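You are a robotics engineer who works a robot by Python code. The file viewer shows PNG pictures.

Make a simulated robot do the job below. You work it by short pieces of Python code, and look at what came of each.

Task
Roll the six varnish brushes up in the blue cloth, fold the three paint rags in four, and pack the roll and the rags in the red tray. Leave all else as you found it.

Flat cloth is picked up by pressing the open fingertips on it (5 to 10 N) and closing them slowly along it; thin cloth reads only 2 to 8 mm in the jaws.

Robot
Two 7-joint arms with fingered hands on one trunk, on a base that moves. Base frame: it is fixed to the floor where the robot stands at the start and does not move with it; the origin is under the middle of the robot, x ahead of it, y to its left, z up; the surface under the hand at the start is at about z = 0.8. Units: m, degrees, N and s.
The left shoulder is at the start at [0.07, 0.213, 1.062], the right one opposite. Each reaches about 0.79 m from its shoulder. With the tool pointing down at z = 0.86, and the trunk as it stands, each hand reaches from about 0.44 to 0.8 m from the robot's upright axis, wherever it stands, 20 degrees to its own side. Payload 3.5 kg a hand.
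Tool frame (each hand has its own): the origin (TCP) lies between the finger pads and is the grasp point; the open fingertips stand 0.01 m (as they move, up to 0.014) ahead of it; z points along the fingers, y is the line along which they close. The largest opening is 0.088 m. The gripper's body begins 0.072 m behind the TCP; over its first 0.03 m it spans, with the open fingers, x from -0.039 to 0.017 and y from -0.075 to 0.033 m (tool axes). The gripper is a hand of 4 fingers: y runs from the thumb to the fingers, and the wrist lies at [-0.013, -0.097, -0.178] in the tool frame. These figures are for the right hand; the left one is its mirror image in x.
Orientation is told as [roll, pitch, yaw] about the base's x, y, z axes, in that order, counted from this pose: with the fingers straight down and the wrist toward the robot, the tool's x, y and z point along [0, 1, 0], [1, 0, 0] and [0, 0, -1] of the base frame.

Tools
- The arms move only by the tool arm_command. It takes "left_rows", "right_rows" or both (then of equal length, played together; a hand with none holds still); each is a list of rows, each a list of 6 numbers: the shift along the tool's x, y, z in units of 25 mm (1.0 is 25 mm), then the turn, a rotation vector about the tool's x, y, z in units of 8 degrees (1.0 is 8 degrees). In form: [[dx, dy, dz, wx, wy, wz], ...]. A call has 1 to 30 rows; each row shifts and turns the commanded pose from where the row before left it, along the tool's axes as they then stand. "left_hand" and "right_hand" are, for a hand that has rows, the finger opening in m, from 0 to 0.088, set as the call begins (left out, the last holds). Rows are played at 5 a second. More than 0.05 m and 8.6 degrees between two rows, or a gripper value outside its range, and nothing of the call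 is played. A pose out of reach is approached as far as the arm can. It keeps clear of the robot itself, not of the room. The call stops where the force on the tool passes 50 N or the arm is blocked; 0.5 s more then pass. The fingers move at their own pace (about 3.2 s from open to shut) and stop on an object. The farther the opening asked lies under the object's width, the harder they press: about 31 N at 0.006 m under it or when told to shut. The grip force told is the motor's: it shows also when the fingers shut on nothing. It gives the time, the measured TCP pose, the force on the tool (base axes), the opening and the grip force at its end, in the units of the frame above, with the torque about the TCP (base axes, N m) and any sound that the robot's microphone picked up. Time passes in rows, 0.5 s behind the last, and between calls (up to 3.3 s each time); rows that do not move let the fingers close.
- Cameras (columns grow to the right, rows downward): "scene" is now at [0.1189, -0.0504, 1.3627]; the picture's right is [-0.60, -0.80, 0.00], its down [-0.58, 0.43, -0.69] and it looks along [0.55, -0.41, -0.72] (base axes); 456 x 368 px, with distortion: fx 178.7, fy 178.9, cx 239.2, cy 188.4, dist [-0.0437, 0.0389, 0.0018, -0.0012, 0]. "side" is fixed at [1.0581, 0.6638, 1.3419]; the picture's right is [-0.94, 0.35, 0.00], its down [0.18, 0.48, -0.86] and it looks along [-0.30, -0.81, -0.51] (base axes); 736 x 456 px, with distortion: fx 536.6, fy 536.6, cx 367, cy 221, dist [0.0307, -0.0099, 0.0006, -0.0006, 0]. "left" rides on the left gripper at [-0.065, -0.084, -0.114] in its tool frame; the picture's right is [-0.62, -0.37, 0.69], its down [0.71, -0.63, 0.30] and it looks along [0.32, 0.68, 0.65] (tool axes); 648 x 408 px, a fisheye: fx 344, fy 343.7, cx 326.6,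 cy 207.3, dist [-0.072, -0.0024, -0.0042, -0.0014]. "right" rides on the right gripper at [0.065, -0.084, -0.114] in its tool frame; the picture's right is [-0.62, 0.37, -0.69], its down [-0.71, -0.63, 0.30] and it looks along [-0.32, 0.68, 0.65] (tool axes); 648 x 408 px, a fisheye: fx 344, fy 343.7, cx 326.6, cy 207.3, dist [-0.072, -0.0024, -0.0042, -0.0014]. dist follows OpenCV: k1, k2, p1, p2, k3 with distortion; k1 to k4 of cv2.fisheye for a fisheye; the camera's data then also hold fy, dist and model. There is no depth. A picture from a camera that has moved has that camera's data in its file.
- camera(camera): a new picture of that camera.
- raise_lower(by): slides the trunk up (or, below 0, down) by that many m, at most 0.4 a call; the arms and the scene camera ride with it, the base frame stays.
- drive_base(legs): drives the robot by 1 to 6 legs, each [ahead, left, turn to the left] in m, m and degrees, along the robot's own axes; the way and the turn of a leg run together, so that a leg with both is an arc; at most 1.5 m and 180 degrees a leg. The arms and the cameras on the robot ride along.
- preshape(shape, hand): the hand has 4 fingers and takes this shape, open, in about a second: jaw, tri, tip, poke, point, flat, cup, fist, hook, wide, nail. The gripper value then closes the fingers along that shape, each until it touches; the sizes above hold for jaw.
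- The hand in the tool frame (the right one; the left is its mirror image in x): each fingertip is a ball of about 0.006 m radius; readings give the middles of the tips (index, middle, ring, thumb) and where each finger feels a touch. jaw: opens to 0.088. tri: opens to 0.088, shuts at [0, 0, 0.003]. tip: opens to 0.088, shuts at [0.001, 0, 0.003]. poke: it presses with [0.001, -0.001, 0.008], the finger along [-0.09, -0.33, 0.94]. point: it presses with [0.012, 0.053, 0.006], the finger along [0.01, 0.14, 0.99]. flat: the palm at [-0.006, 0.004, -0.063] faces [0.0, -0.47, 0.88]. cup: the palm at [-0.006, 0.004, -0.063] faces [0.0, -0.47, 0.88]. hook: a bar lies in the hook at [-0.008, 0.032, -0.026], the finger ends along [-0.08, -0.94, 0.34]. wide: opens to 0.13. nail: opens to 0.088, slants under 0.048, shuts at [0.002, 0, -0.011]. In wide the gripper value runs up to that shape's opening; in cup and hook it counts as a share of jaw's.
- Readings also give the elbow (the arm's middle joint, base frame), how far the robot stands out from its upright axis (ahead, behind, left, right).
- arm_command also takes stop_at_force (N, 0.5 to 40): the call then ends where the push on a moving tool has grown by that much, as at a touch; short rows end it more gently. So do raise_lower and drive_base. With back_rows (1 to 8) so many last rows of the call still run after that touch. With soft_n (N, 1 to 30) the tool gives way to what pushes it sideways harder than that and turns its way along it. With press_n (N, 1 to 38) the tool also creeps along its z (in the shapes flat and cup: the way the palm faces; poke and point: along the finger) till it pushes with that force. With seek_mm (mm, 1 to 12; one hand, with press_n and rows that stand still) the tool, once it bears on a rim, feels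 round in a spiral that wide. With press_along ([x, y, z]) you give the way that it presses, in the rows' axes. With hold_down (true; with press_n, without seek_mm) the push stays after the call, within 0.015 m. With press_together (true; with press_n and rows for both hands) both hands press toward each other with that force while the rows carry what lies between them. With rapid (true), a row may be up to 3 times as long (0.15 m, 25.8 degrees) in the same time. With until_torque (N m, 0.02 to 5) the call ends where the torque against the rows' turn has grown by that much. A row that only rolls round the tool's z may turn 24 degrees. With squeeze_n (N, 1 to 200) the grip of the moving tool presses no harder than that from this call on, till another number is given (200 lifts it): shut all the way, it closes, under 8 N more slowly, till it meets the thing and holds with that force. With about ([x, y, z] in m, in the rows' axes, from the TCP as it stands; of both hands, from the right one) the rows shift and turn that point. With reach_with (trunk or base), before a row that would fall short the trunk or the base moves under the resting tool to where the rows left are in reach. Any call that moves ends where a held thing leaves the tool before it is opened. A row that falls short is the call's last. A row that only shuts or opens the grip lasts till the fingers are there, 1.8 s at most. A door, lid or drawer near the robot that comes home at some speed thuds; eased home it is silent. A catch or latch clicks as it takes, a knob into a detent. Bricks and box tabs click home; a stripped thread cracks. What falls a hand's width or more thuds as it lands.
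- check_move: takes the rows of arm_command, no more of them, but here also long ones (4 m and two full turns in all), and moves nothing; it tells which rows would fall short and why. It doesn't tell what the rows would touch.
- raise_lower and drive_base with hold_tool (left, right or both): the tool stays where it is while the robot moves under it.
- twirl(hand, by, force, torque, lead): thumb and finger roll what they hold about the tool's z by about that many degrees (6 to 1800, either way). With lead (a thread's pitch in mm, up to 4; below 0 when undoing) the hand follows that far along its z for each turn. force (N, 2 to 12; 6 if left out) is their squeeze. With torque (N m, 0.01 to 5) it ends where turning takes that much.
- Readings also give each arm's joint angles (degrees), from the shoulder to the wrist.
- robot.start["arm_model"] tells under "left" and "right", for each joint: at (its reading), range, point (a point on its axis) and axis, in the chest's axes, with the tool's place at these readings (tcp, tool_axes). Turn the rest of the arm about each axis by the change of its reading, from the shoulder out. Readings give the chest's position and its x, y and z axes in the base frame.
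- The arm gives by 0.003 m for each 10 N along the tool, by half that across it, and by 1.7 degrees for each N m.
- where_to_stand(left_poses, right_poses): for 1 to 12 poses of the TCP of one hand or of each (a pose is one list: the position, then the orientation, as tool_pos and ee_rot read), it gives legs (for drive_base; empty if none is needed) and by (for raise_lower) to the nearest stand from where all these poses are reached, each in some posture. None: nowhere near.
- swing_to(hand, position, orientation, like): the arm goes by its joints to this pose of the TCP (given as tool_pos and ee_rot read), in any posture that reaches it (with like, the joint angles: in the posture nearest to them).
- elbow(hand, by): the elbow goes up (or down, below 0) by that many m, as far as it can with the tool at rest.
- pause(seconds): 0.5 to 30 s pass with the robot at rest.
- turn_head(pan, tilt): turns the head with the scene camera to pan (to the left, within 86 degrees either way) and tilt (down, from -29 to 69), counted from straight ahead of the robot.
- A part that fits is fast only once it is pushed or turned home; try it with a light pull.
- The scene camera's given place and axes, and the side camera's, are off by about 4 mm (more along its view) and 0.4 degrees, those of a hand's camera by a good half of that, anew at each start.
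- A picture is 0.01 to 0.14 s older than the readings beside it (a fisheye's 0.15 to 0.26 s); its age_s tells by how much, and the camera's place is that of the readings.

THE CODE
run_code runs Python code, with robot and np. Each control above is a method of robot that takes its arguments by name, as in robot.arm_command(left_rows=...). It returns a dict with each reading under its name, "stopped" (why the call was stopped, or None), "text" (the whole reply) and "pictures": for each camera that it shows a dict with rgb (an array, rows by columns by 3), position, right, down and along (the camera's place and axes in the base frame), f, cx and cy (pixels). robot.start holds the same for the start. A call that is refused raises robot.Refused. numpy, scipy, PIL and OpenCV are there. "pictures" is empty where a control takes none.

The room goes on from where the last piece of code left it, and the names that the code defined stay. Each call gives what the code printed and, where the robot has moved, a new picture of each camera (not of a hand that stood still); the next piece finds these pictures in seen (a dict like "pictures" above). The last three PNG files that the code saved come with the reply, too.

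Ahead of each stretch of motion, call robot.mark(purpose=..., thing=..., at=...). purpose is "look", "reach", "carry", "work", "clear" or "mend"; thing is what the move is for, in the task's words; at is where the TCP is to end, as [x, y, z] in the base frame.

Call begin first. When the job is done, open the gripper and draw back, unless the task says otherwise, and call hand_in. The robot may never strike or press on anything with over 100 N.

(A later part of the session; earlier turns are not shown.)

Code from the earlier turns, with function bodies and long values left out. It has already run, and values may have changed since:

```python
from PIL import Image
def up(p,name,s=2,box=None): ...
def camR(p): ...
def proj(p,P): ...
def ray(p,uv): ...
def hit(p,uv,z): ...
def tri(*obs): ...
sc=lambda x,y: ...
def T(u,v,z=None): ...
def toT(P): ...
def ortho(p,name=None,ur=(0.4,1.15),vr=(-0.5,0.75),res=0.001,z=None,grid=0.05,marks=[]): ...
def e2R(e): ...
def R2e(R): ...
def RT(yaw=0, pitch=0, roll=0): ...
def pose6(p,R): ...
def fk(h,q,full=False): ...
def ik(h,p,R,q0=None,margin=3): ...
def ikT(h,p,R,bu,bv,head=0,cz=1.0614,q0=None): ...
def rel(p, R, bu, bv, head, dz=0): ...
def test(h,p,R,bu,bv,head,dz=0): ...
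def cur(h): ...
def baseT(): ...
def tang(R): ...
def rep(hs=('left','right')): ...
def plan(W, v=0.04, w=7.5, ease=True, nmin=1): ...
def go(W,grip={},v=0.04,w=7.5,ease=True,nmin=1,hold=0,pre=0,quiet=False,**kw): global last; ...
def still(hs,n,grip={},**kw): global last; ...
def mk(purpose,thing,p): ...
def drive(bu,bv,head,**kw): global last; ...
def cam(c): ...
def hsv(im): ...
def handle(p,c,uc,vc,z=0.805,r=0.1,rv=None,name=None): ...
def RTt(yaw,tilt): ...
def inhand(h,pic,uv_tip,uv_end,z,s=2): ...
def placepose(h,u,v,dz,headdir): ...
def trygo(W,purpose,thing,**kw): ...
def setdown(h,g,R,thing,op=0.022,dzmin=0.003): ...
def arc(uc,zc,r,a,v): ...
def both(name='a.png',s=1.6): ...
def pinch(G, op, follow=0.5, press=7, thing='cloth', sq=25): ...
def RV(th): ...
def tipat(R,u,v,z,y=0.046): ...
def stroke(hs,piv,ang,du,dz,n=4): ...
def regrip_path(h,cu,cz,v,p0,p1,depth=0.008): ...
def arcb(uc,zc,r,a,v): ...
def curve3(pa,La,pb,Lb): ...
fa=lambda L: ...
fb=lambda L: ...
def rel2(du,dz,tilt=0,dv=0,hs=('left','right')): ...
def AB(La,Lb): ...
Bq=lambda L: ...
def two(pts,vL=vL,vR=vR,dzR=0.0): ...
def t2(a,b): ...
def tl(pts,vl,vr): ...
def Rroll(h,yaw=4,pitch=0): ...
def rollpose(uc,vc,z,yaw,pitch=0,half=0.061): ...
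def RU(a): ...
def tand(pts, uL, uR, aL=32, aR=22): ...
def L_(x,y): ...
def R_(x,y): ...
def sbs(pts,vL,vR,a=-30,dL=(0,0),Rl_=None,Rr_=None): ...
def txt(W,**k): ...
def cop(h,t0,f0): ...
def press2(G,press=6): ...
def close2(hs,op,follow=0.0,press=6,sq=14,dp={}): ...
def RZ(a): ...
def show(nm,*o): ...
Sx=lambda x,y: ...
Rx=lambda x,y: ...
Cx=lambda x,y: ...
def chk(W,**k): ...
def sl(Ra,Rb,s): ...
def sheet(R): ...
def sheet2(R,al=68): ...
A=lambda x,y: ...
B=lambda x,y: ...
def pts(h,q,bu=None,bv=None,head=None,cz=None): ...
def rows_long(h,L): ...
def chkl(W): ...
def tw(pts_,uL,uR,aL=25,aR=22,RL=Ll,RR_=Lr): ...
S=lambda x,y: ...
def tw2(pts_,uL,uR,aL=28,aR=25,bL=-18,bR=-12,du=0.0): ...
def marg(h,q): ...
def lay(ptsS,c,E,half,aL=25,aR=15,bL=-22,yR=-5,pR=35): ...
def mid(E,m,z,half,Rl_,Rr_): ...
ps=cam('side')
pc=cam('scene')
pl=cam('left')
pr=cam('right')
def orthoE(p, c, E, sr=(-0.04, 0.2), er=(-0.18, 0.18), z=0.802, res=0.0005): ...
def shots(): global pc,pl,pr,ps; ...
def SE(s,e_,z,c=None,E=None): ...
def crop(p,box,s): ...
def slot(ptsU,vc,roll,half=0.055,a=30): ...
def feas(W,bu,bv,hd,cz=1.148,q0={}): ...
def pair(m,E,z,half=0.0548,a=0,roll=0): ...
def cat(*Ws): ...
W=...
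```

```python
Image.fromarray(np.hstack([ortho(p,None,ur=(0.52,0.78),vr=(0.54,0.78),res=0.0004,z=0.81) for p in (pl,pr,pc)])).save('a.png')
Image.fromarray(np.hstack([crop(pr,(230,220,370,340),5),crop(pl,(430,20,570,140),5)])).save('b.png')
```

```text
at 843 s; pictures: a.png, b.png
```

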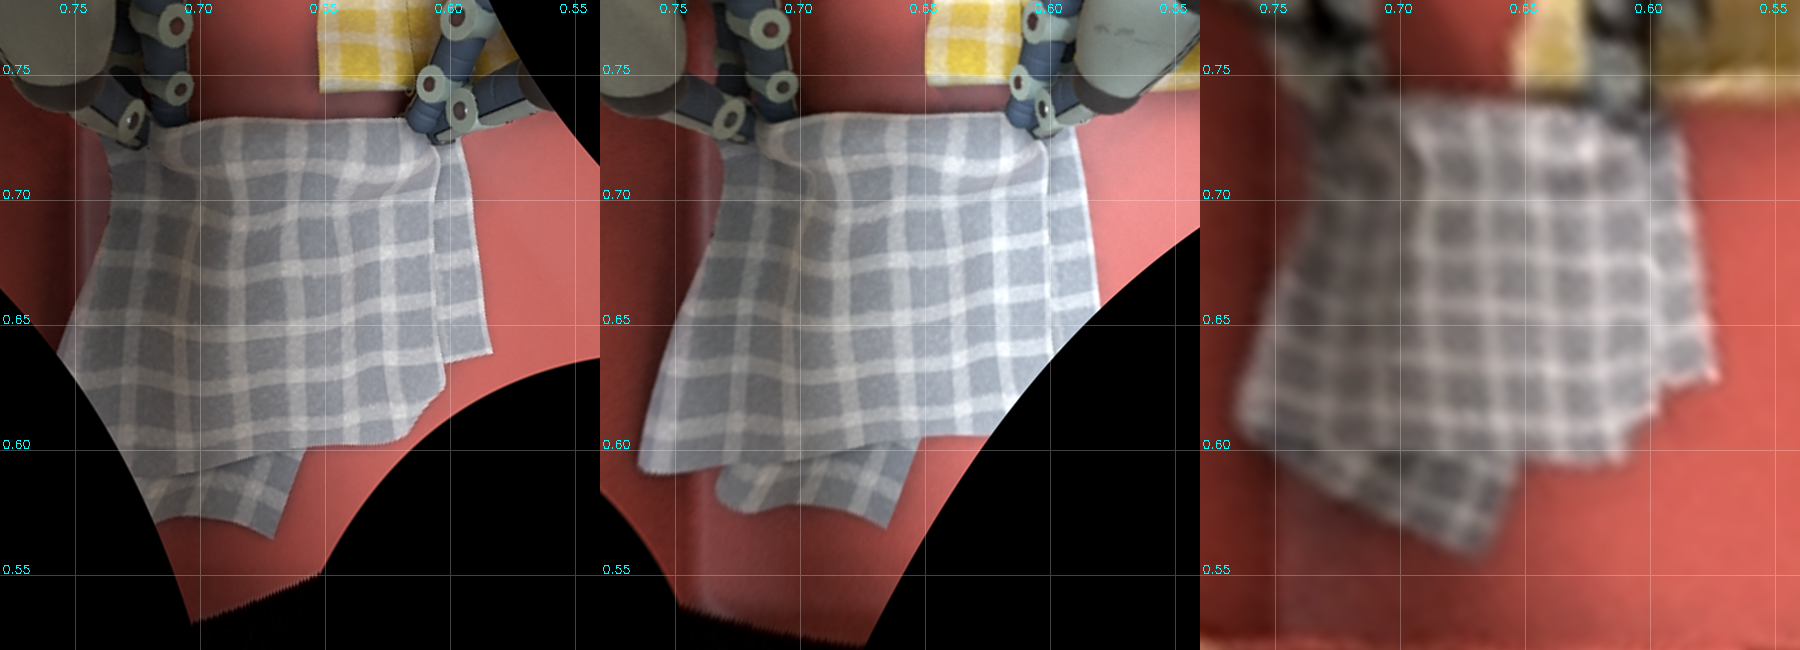

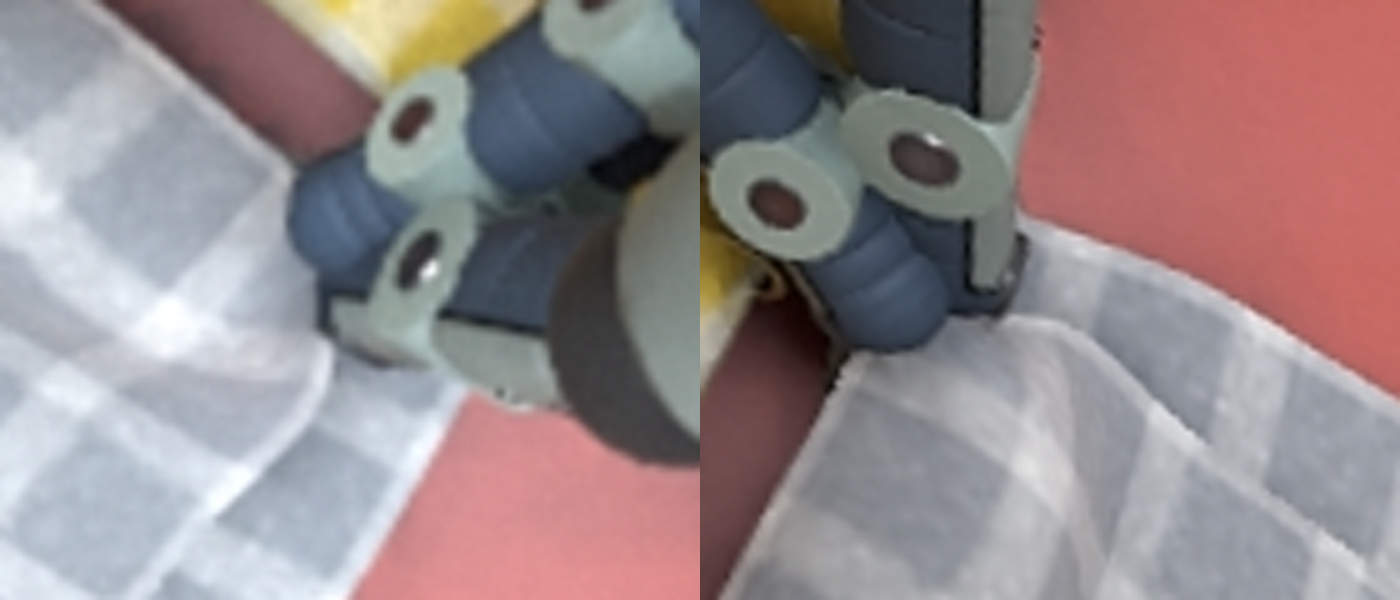

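```python
pL,RL0=cur('left')
Rcu=RT(52,0,0)
W={'left':[(pL+T(0.002,0,0.001),RL0),(pL+T(0.0,-0.008,0.05),sl(RL0,Rcu,0.15)),(T(0.65,0.655,0.89),sl(RL0,Rcu,0.65)),(T(0.612,0.612,0.85),Rcu)]}
print(txt(W,v=np.array([0.0006,0.02,0.03,0.03])))
if trygo(W,'mend','gray paint rag',v=np.array([0.0006,0.02,0.03,0.03]),grip={'left':0.026},ease=False,hold=1):
    shots();both()
    Image.fromarray(np.hstack([ortho(p,None,ur=(0.52,0.78),vr=(0.54,0.78),res=0.0004,z=0.806) for p in (pl,pr,ps)])).save('b.png')
```

```text
15 rows: every row is in reach
L t 846.7 uvz [0.6117 0.6123 0.8509] ypr [51.9 -0.   0.2] F [-0.6, -1.0, -1.0] gap 0.0266 grip 0.0 q [115, 4, 47, 122, 72, 22, 54] {}
at 847 s; pictures: scene, left, side, a.png, b.png
```

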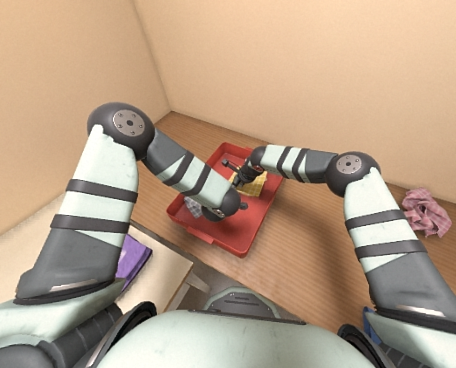

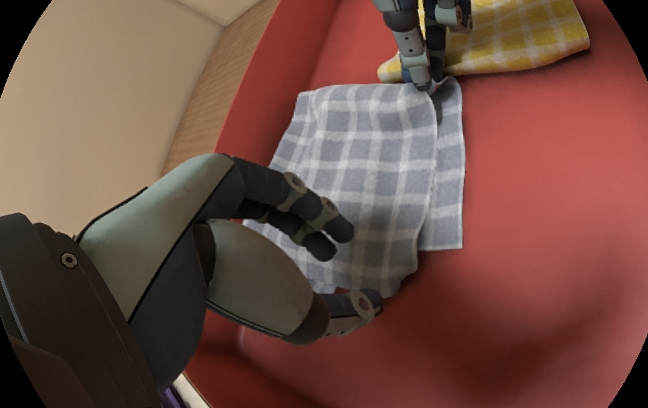

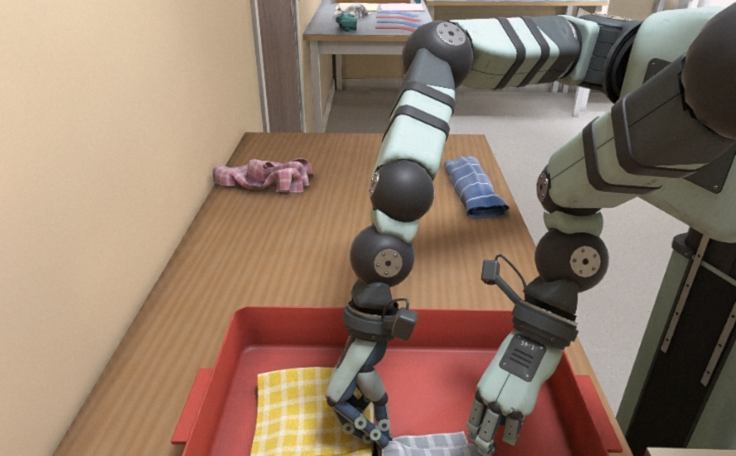

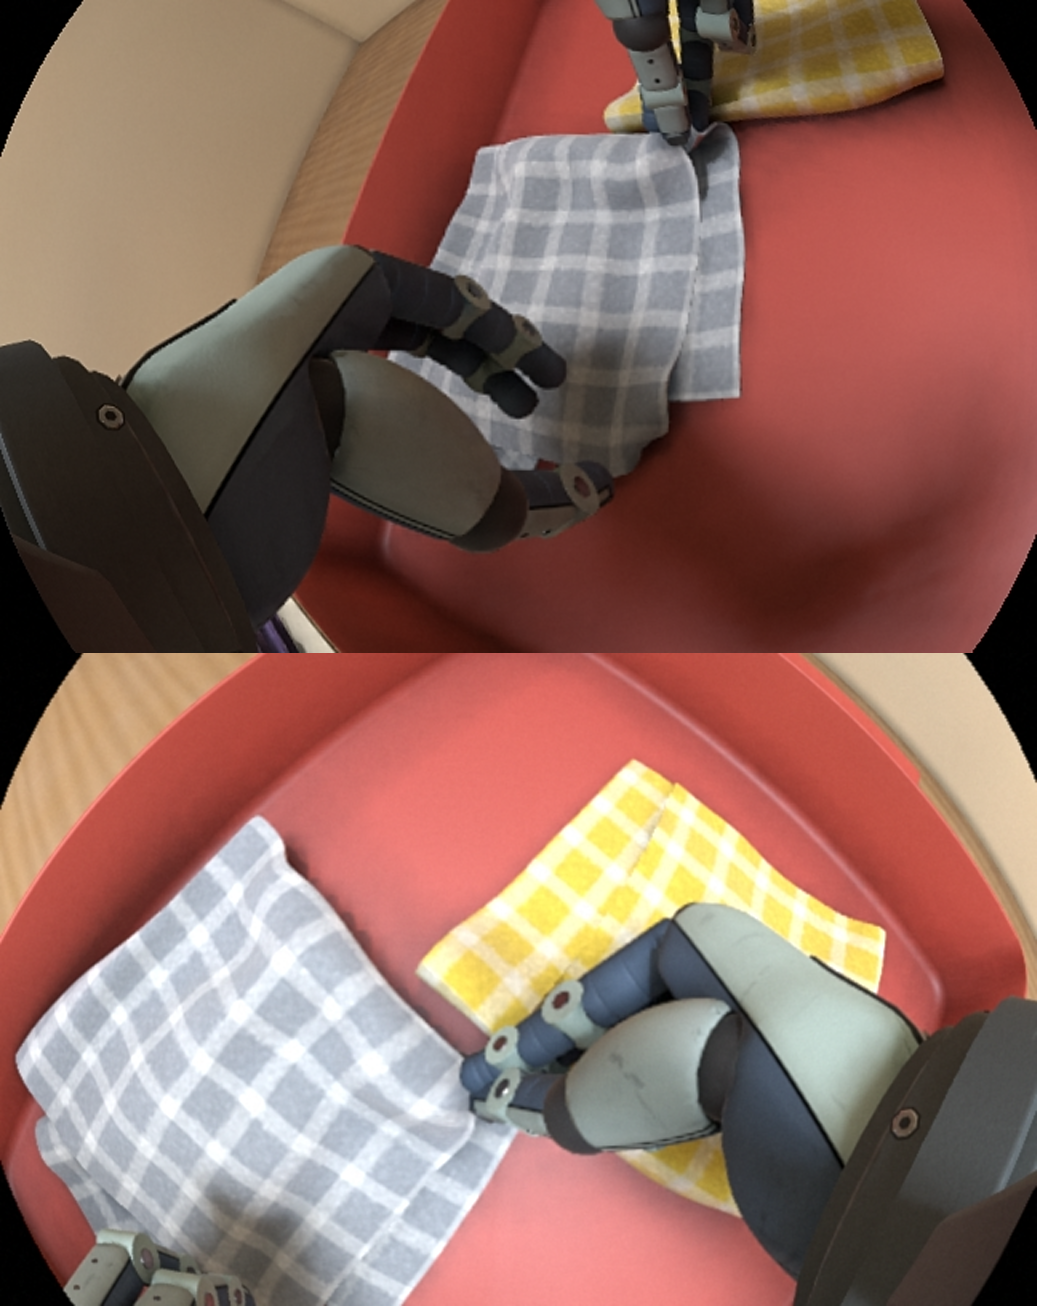

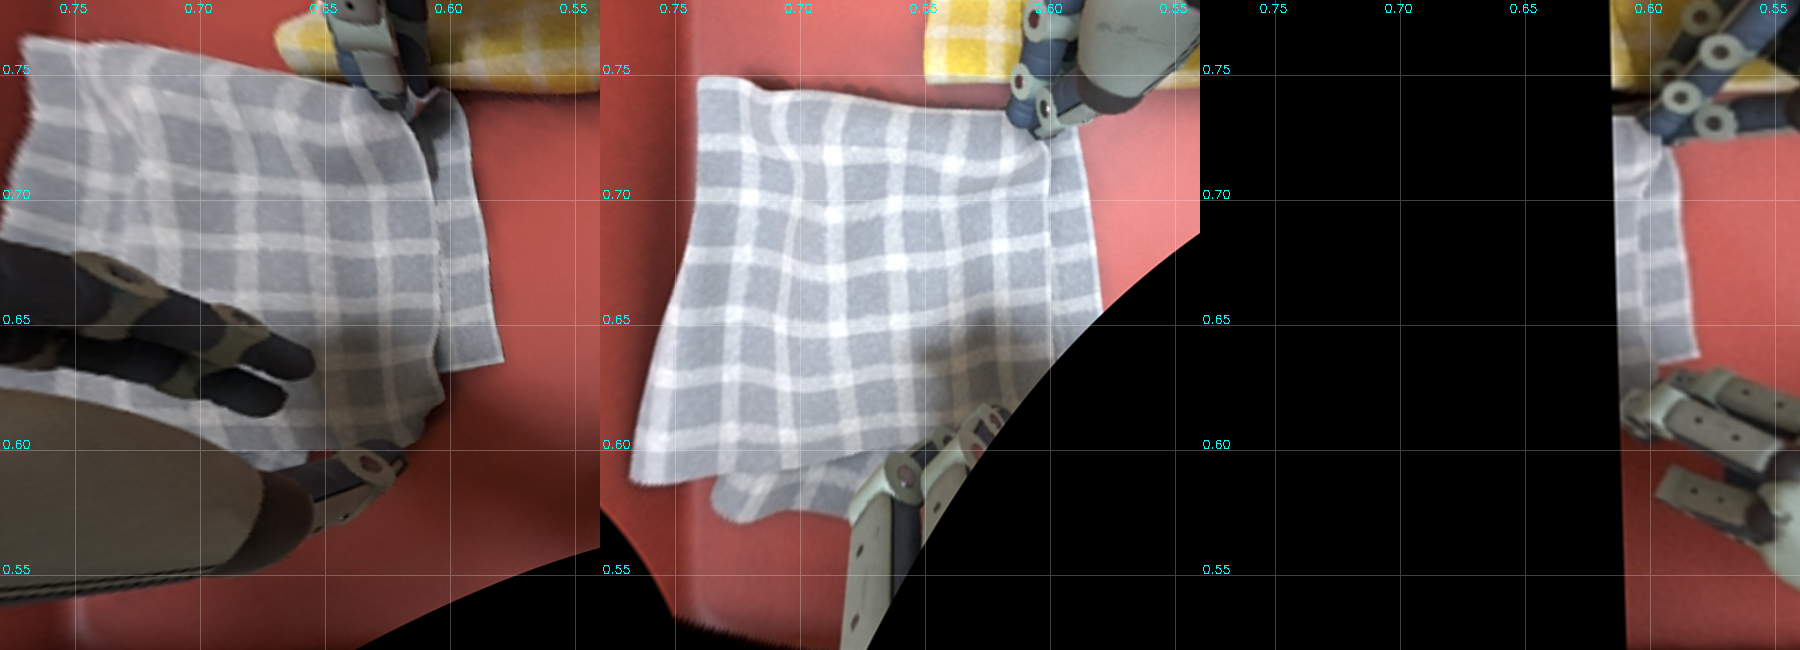

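```python
Rcu=RT(59,0,0)
G={'left':(T(0.6075,0.6105,0.815),Rcu)}
mk('mend','gray paint rag',G['left'][0])
bl=press2(G,5)
pl0=cam('left')
close2(['left'],0.0266,0.25,5,14)
pl1=cam('left')
go({'left':[(cur('left')[0]+T(0.004,0.004,0.04),cur('left')[1])]},v=0.014,hold=1)
shots()
Image.fromarray(np.hstack([crop(p,(270,170,490,370),2.6) for p in (pl0,pl1,pl)])).save('a.png');up(pr,'b.png',2)
```

```text
L t 849.4 uvz [0.6084 0.6105 0.8131] ypr [59.   0.3 -0. ] F [-1.1, -0.3, 4.7] gap 0.0276 grip 0.0 q [111, -4, 40, 116, 69, 20, 63] {}
left cop x,y,F [-0.0033  0.0227  5.6998] half 0.019799999999999998
L t 851.5 uvz [0.6121 0.6172 0.8125] ypr [58.9 -0.   0.1] F [-0.5, -1.9, 4.4] gap 0.0 grip 15.0 q [111, -3, 40, 116, 68, 20, 61] {}
left [[-0.0074, -0.0007, 0.0012], [0.0069, -0.0024, 0.0022], [0.0216, -0.0059, -0.0493], [0.0009, -0.0027, 0.0031]]
L t 853.0 uvz [0.6159 0.6214 0.8513] ypr [58.9 -0.1  0.1] F [-0.4, -0.9, -0.4] gap 0.0 grip 2.9 q [118, 0, 42, 119, 68, 15, 59] {}
at 854 s; pictures: scene, left, side, a.png, b.png
```

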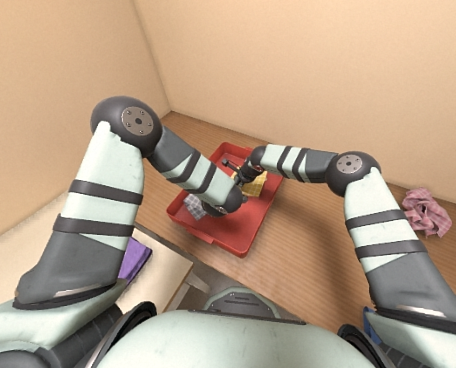

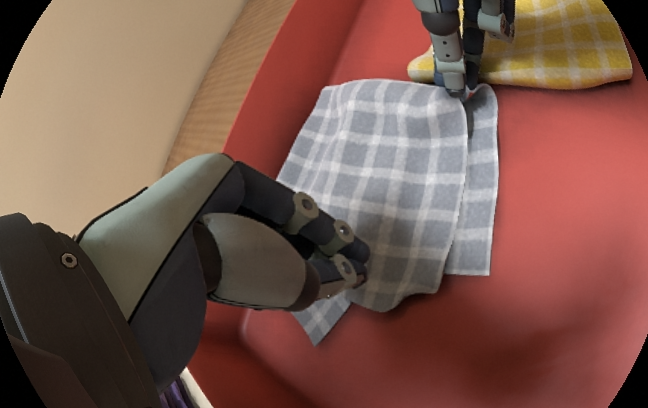

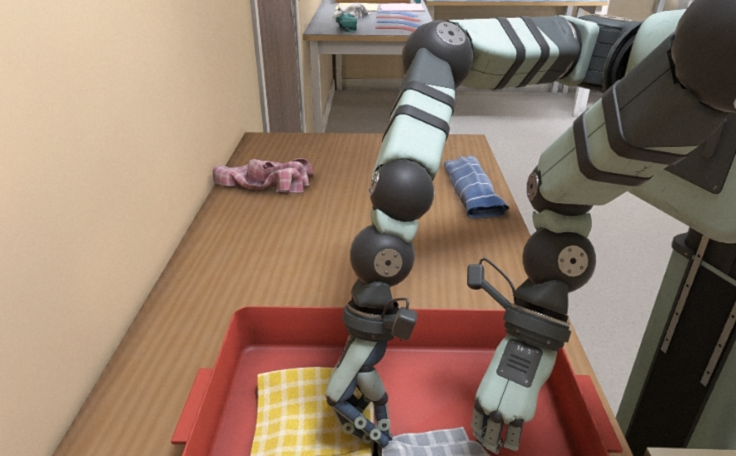

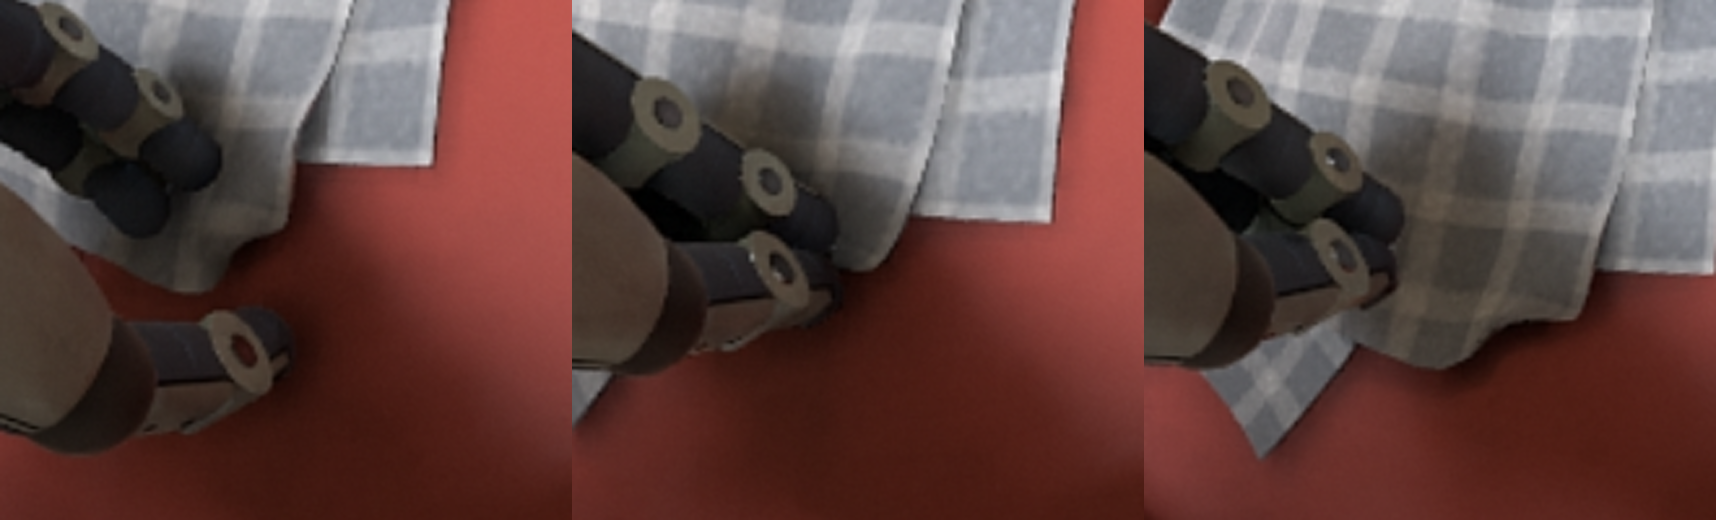

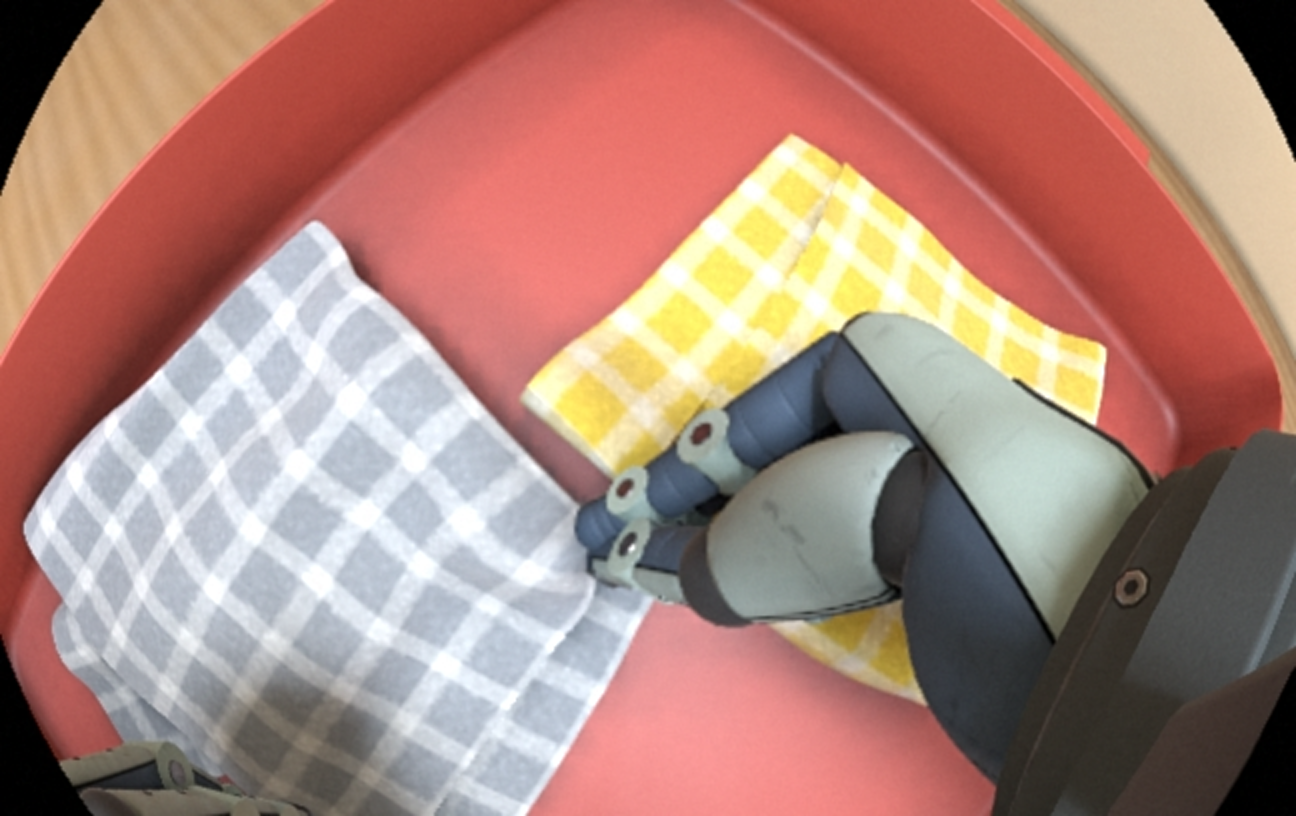

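```python
pL,RL0=cur('left');pR,RR0=cur('right')
W={'left':[(T(0.59,0.69,0.95),RT(30,0,0)),(T(0.58,0.78,1.02),RT(-10,0,0)),(T(0.62,0.76,1.08),RT(-40,0,0)),(T(0.68,0.69,1.10),RT(-68,0,-5))],
   'right':[(T(0.72,0.61,0.90),RT(15,-18,18)),(T(0.69,0.62,1.03),RT(35,-5,15)),(T(0.67,0.58,1.16),RT(65,0,10)),(T(0.64,0.49,1.215),RT(95,0,5))]}
print(txt(W,v=0.03))
if trygo(W,'mend','gray paint rag',v=0.03,grip={'left':0.034}):
    drive(0.275,0.211,0);robot.pause(seconds=2);rep()
    shots();both();up(ps,'b.png',3.5,(280,0,560,280));up(pc,'c.png',5,(150,80,350,280))
```

```text
19 rows: every row is in reach
L t 858.1 uvz [0.6793 0.6907 1.1004] ypr [-67.9   0.3  -4.8] F [-0.5, -0.6, -0.9] gap 0.034 grip 0.1 q [135, 29, 38, 72, 25, -72, -101] {}
R t 858.1 uvz [0.6378 0.49   1.2146] ypr [95.  -0.   4.9] F [-0.5, 1.0, -0.9] gap 0.0 grip 14.2 q [149, 25, 65, 95, 33, -50, -56] {}
base [0.2702 0.2113 0.4   ] None chest z 1.1475
L t 860.3 uvz [0.8032 0.3875 1.1005] ypr [-89.9   0.1  -4.9] F [-1.0, -0.2, -1.2] gap 0.034 grip 0.1 q [135, 29, 38, 72, 25, -72, -101] {}
R t 860.3 uvz [0.6907 0.2157 1.2148] ypr [73.   0.1  4.9] F [0.5, 1.1, -0.1] gap 0.0 grip 13.6 q [149, 25, 65, 95, 33, -51, -56] {}
at 864 s; pictures: scene, right, left, side, a.png, b.png, c.png
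```

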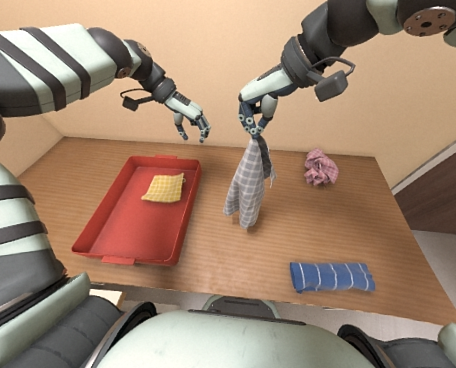

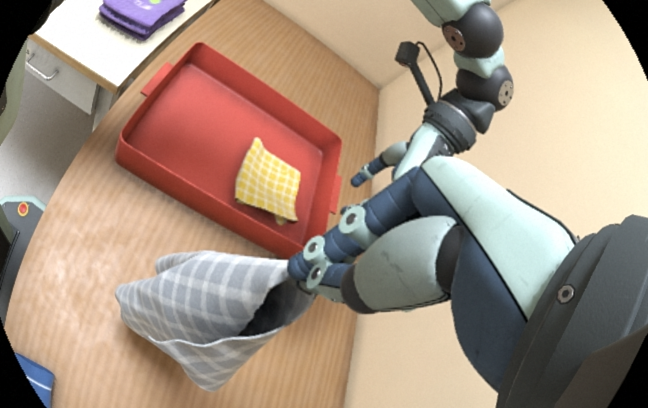

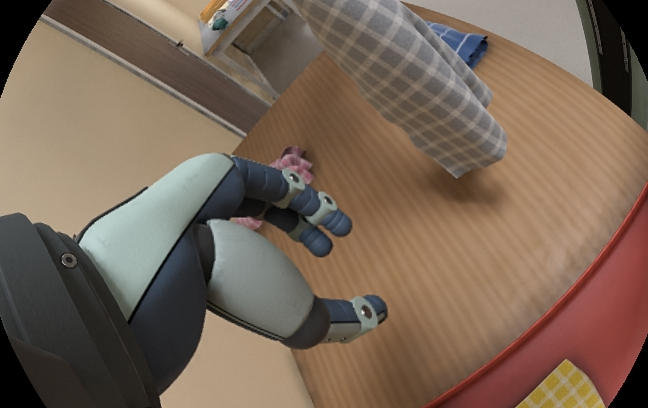

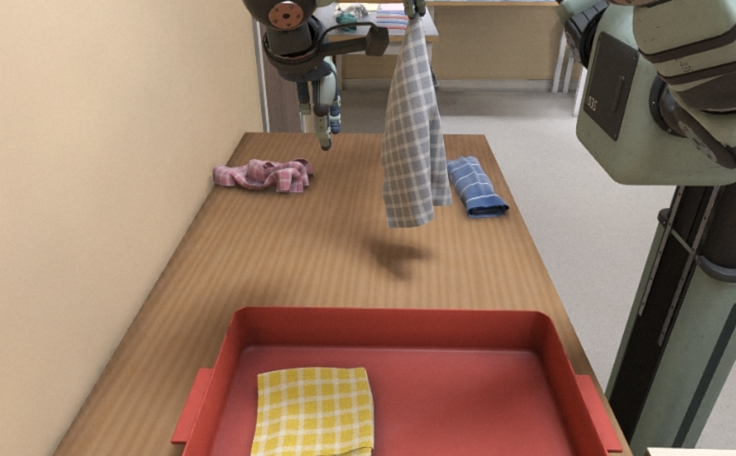

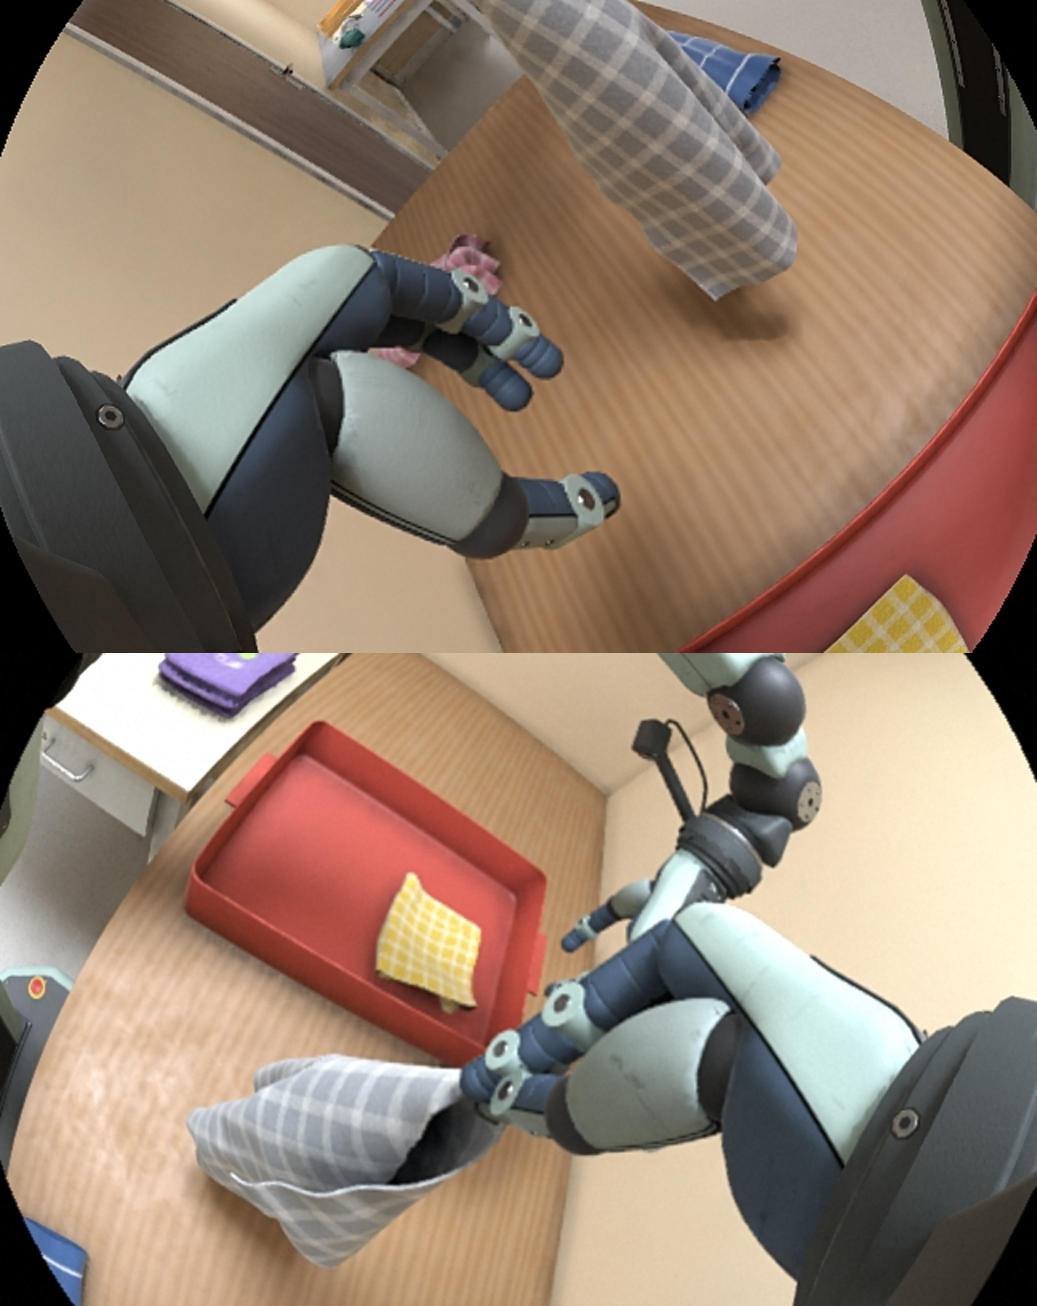

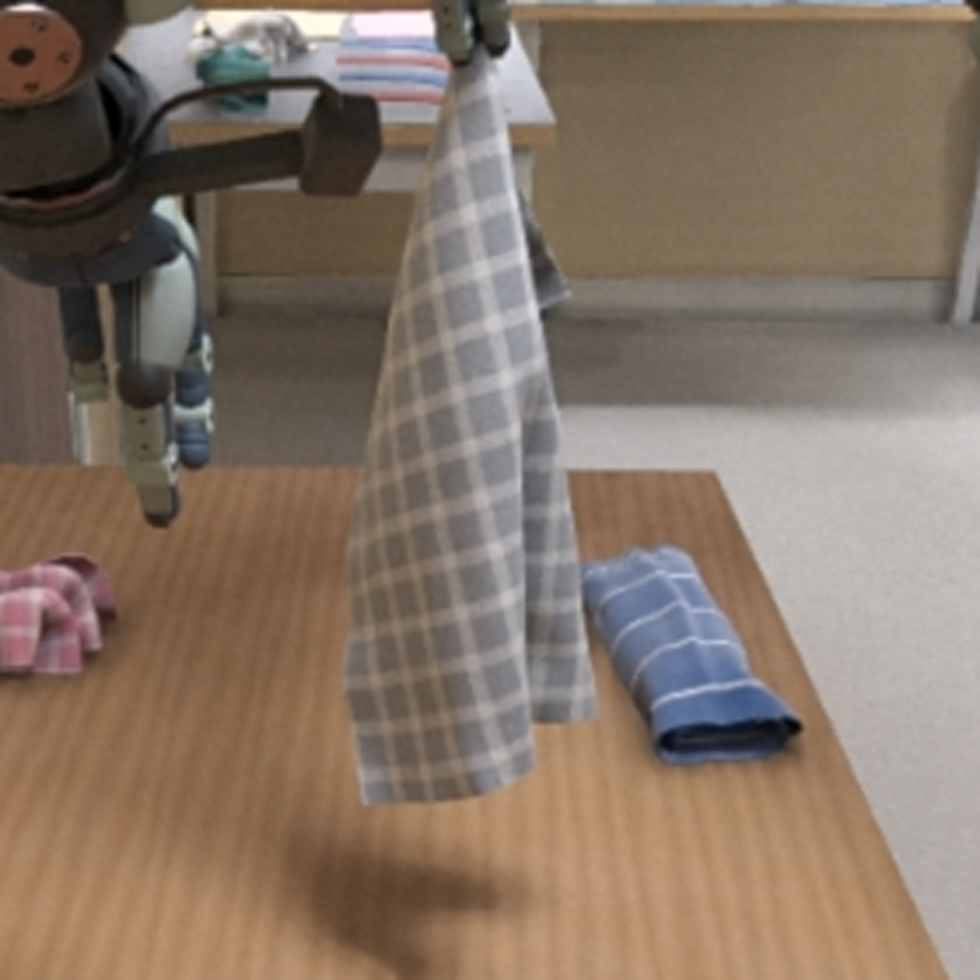

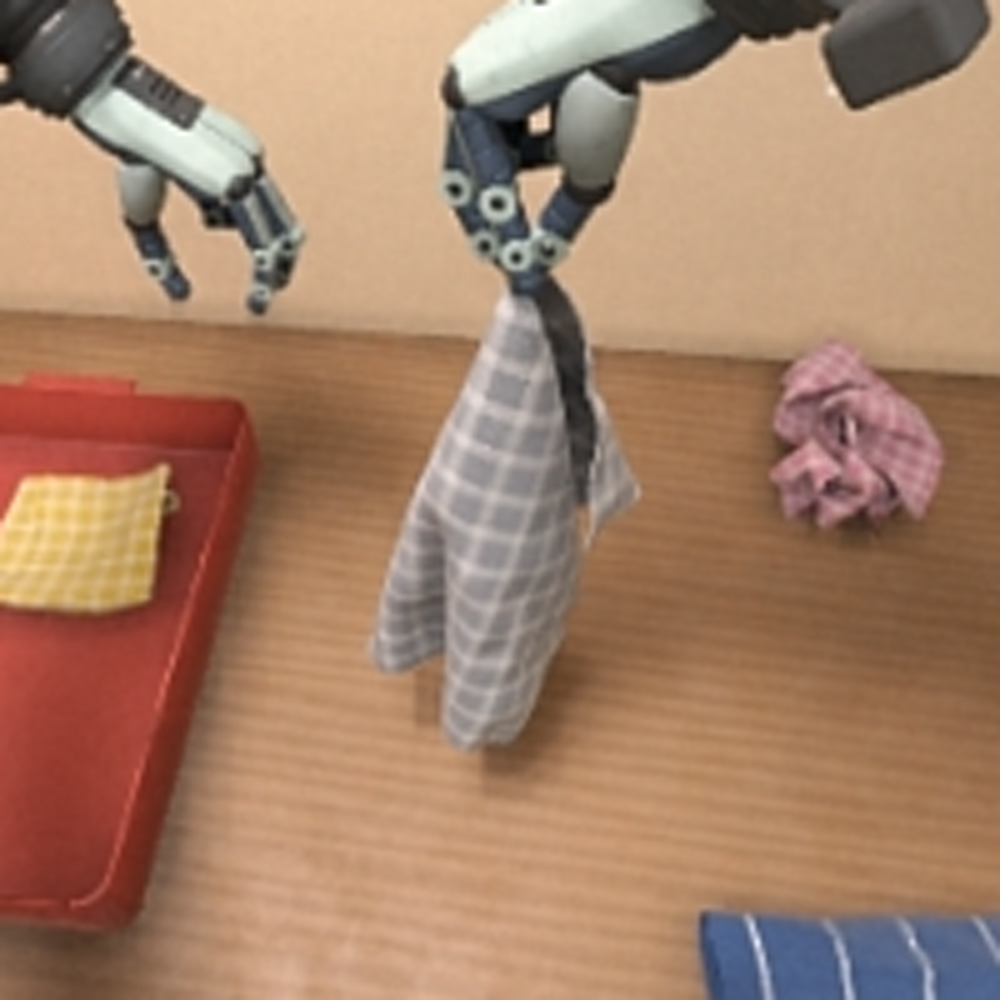

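```python
W={'right':[(T(0.74,0.17,1.215),RT(30,0,12)),(T(0.79,0.14,1.21),RT(-15,0,18))],
   'left':[(T(0.80,0.37,1.10),RT(-55,0,-20)),(T(0.775,0.30,1.11),RT(-15,0,-42))]}
print(txt(W,w=6))
if trygo(W,'reach','gray paint rag',w=6,hold=2):
    robot.pause(seconds=3)
    shots();both();up(ps,'b.png',3.5,(240,0,520,280));up(pc,'c.png',5,(150,60,350,260))
```

```text
15 rows: every row is in reach
R t 871.0 uvz [0.79   0.1424 1.2098] ypr [-14.8  -0.   18.1] F [0.7, 1.2, -0.4] gap 0.0 grip 13.9 q [154, 21, 61, 97, 62, -20, 9] {}
L t 871.0 uvz [0.7749 0.301  1.1096] ypr [-15.   -0.  -42.1] F [-0.5, 1.3, -1.4] gap 0.034 grip 0.0 q [127, 54, 68, 110, 34, -16, -18] {}
at 874 s; pictures: scene, right, left, side, a.png, b.png, c.png
```

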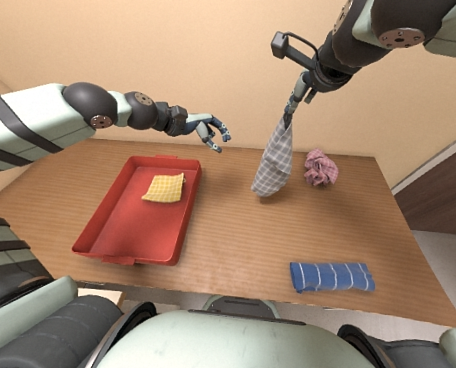

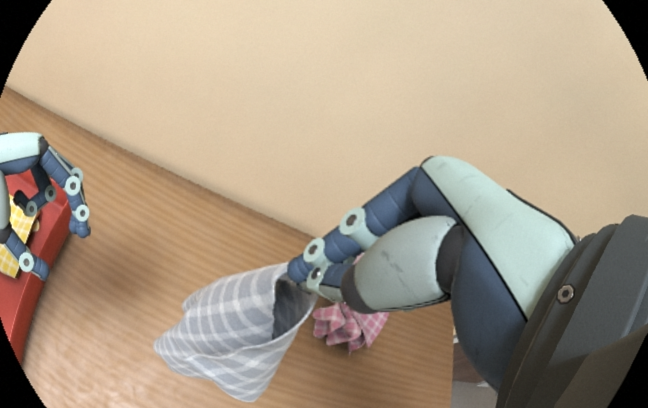

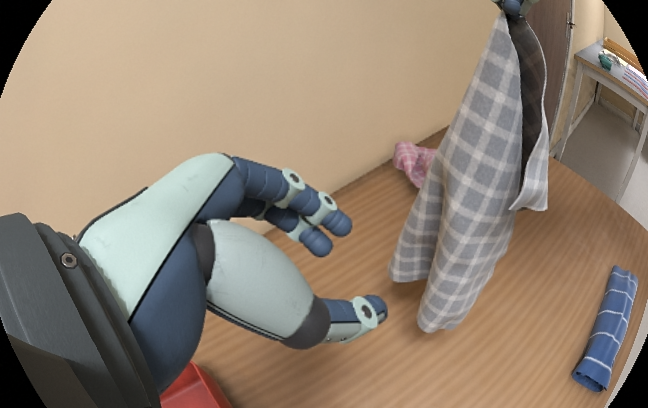

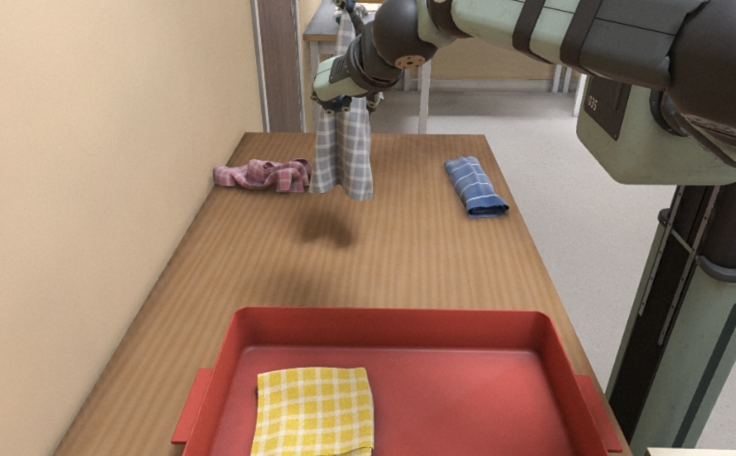

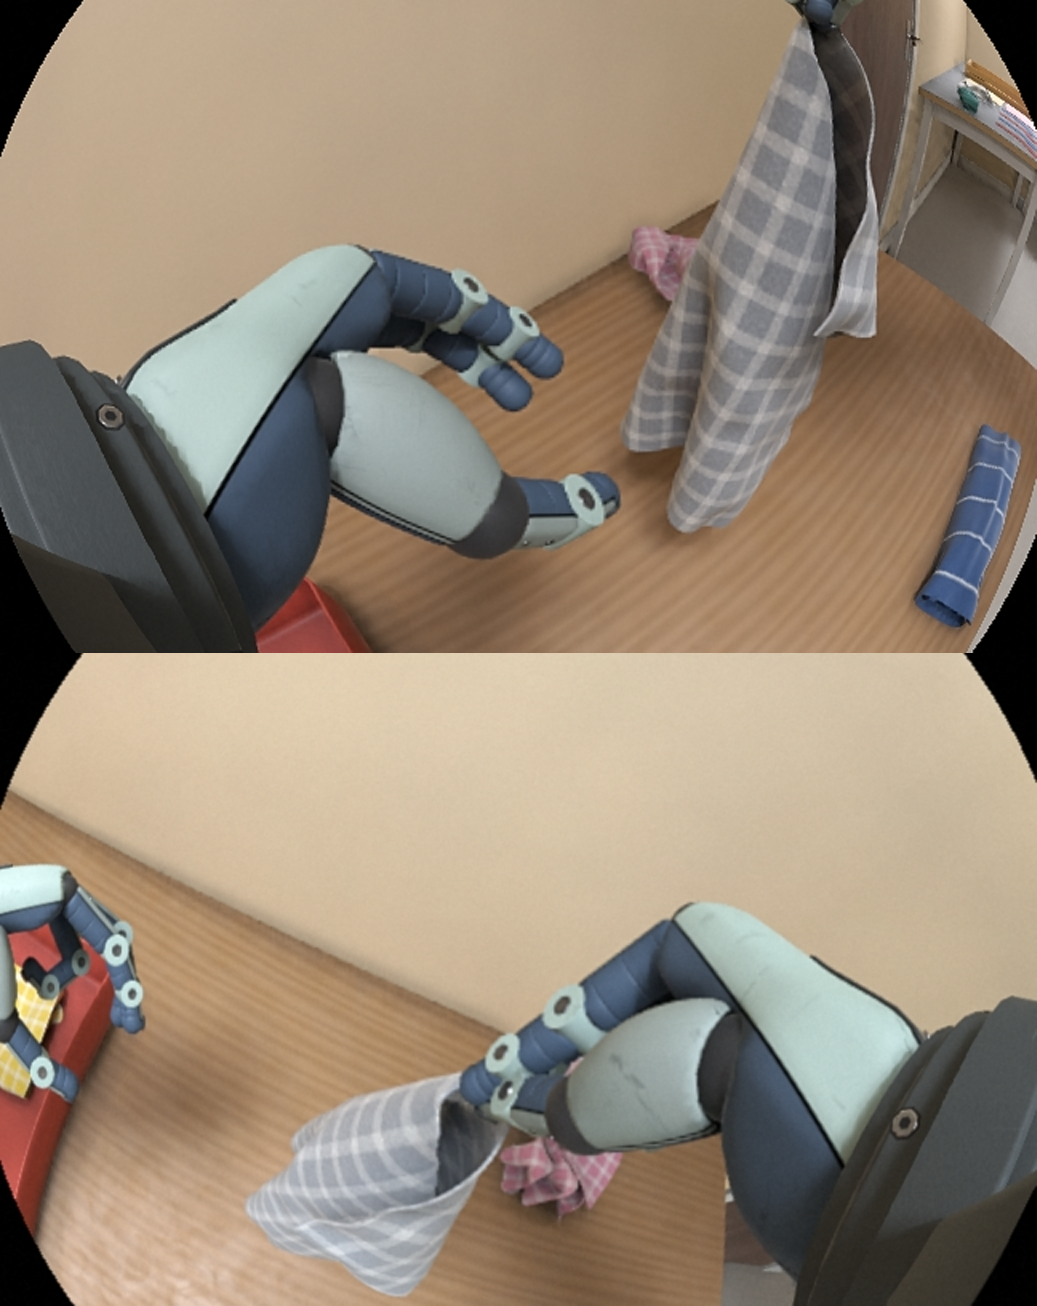

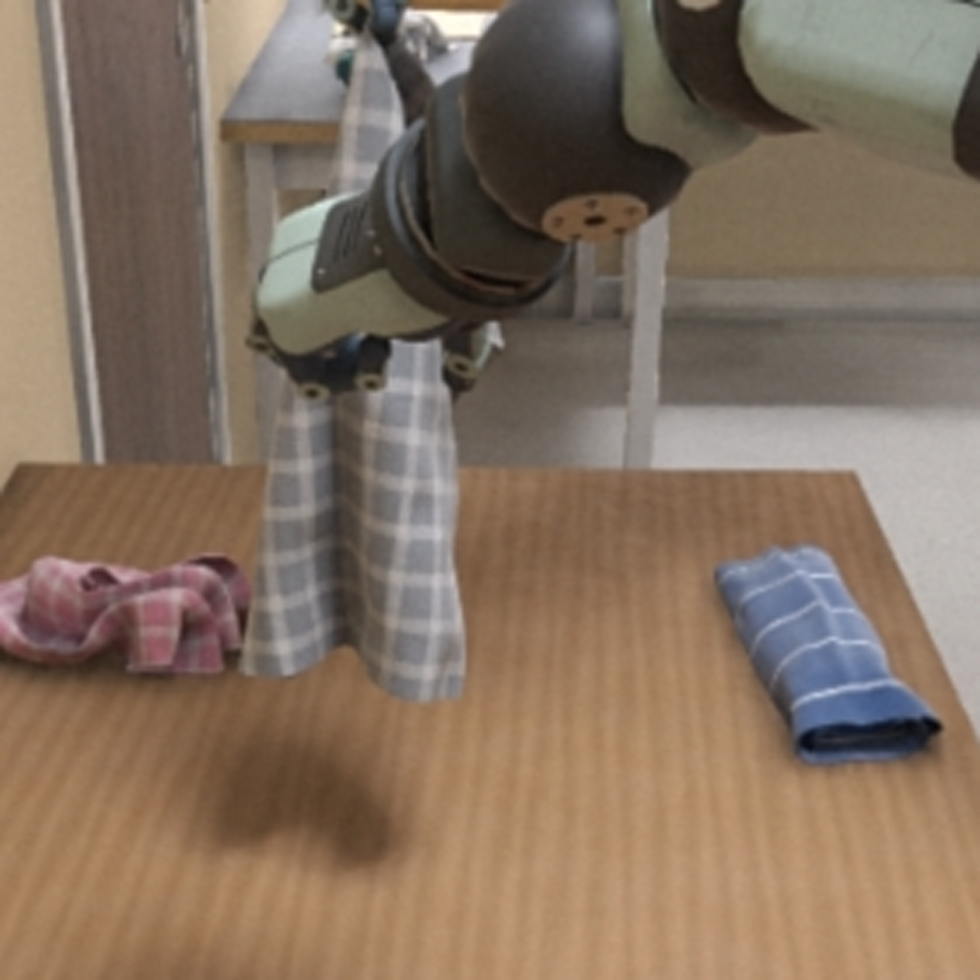

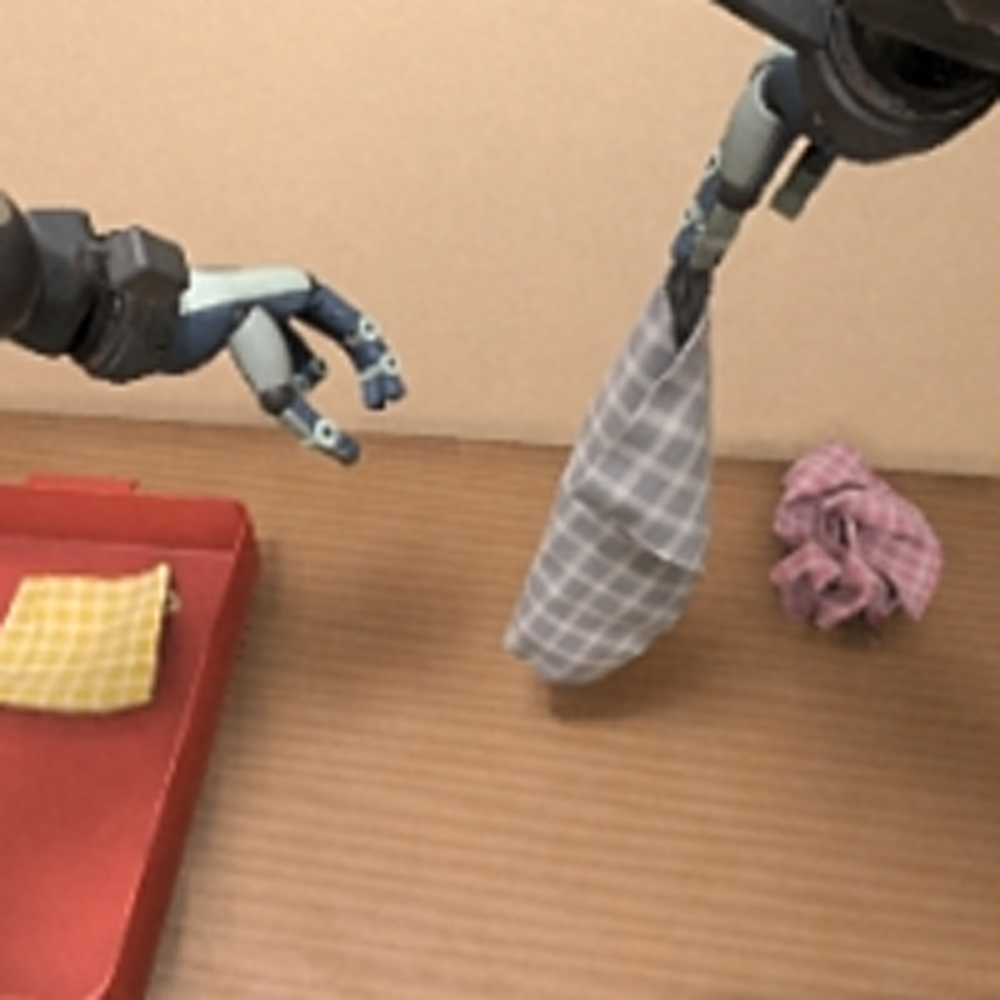

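```python
Image.fromarray(np.hstack([crop(pl,(470,110,580,230),6),crop(pr,(160,280,280,400),6)])).save('a.png')
C=lambda x,y:(150+x/5,60+y/5)
a=(pl,L_(814,334));b=(pr,R_(289,1220));c=(pc,C(572,496))
show('L-R',a,b);show('L-C',a,c);show('R-C',b,c)
```

```text
L-R [0.7519 0.18   1.0827] [0.0008 0.0008]
L-C [0.75   0.1818 1.0834] [0.001 0.001]
R-C [0.7533 0.1809 1.0788] [0.0009 0.0009]
at 874 s; pictures: a.png
```

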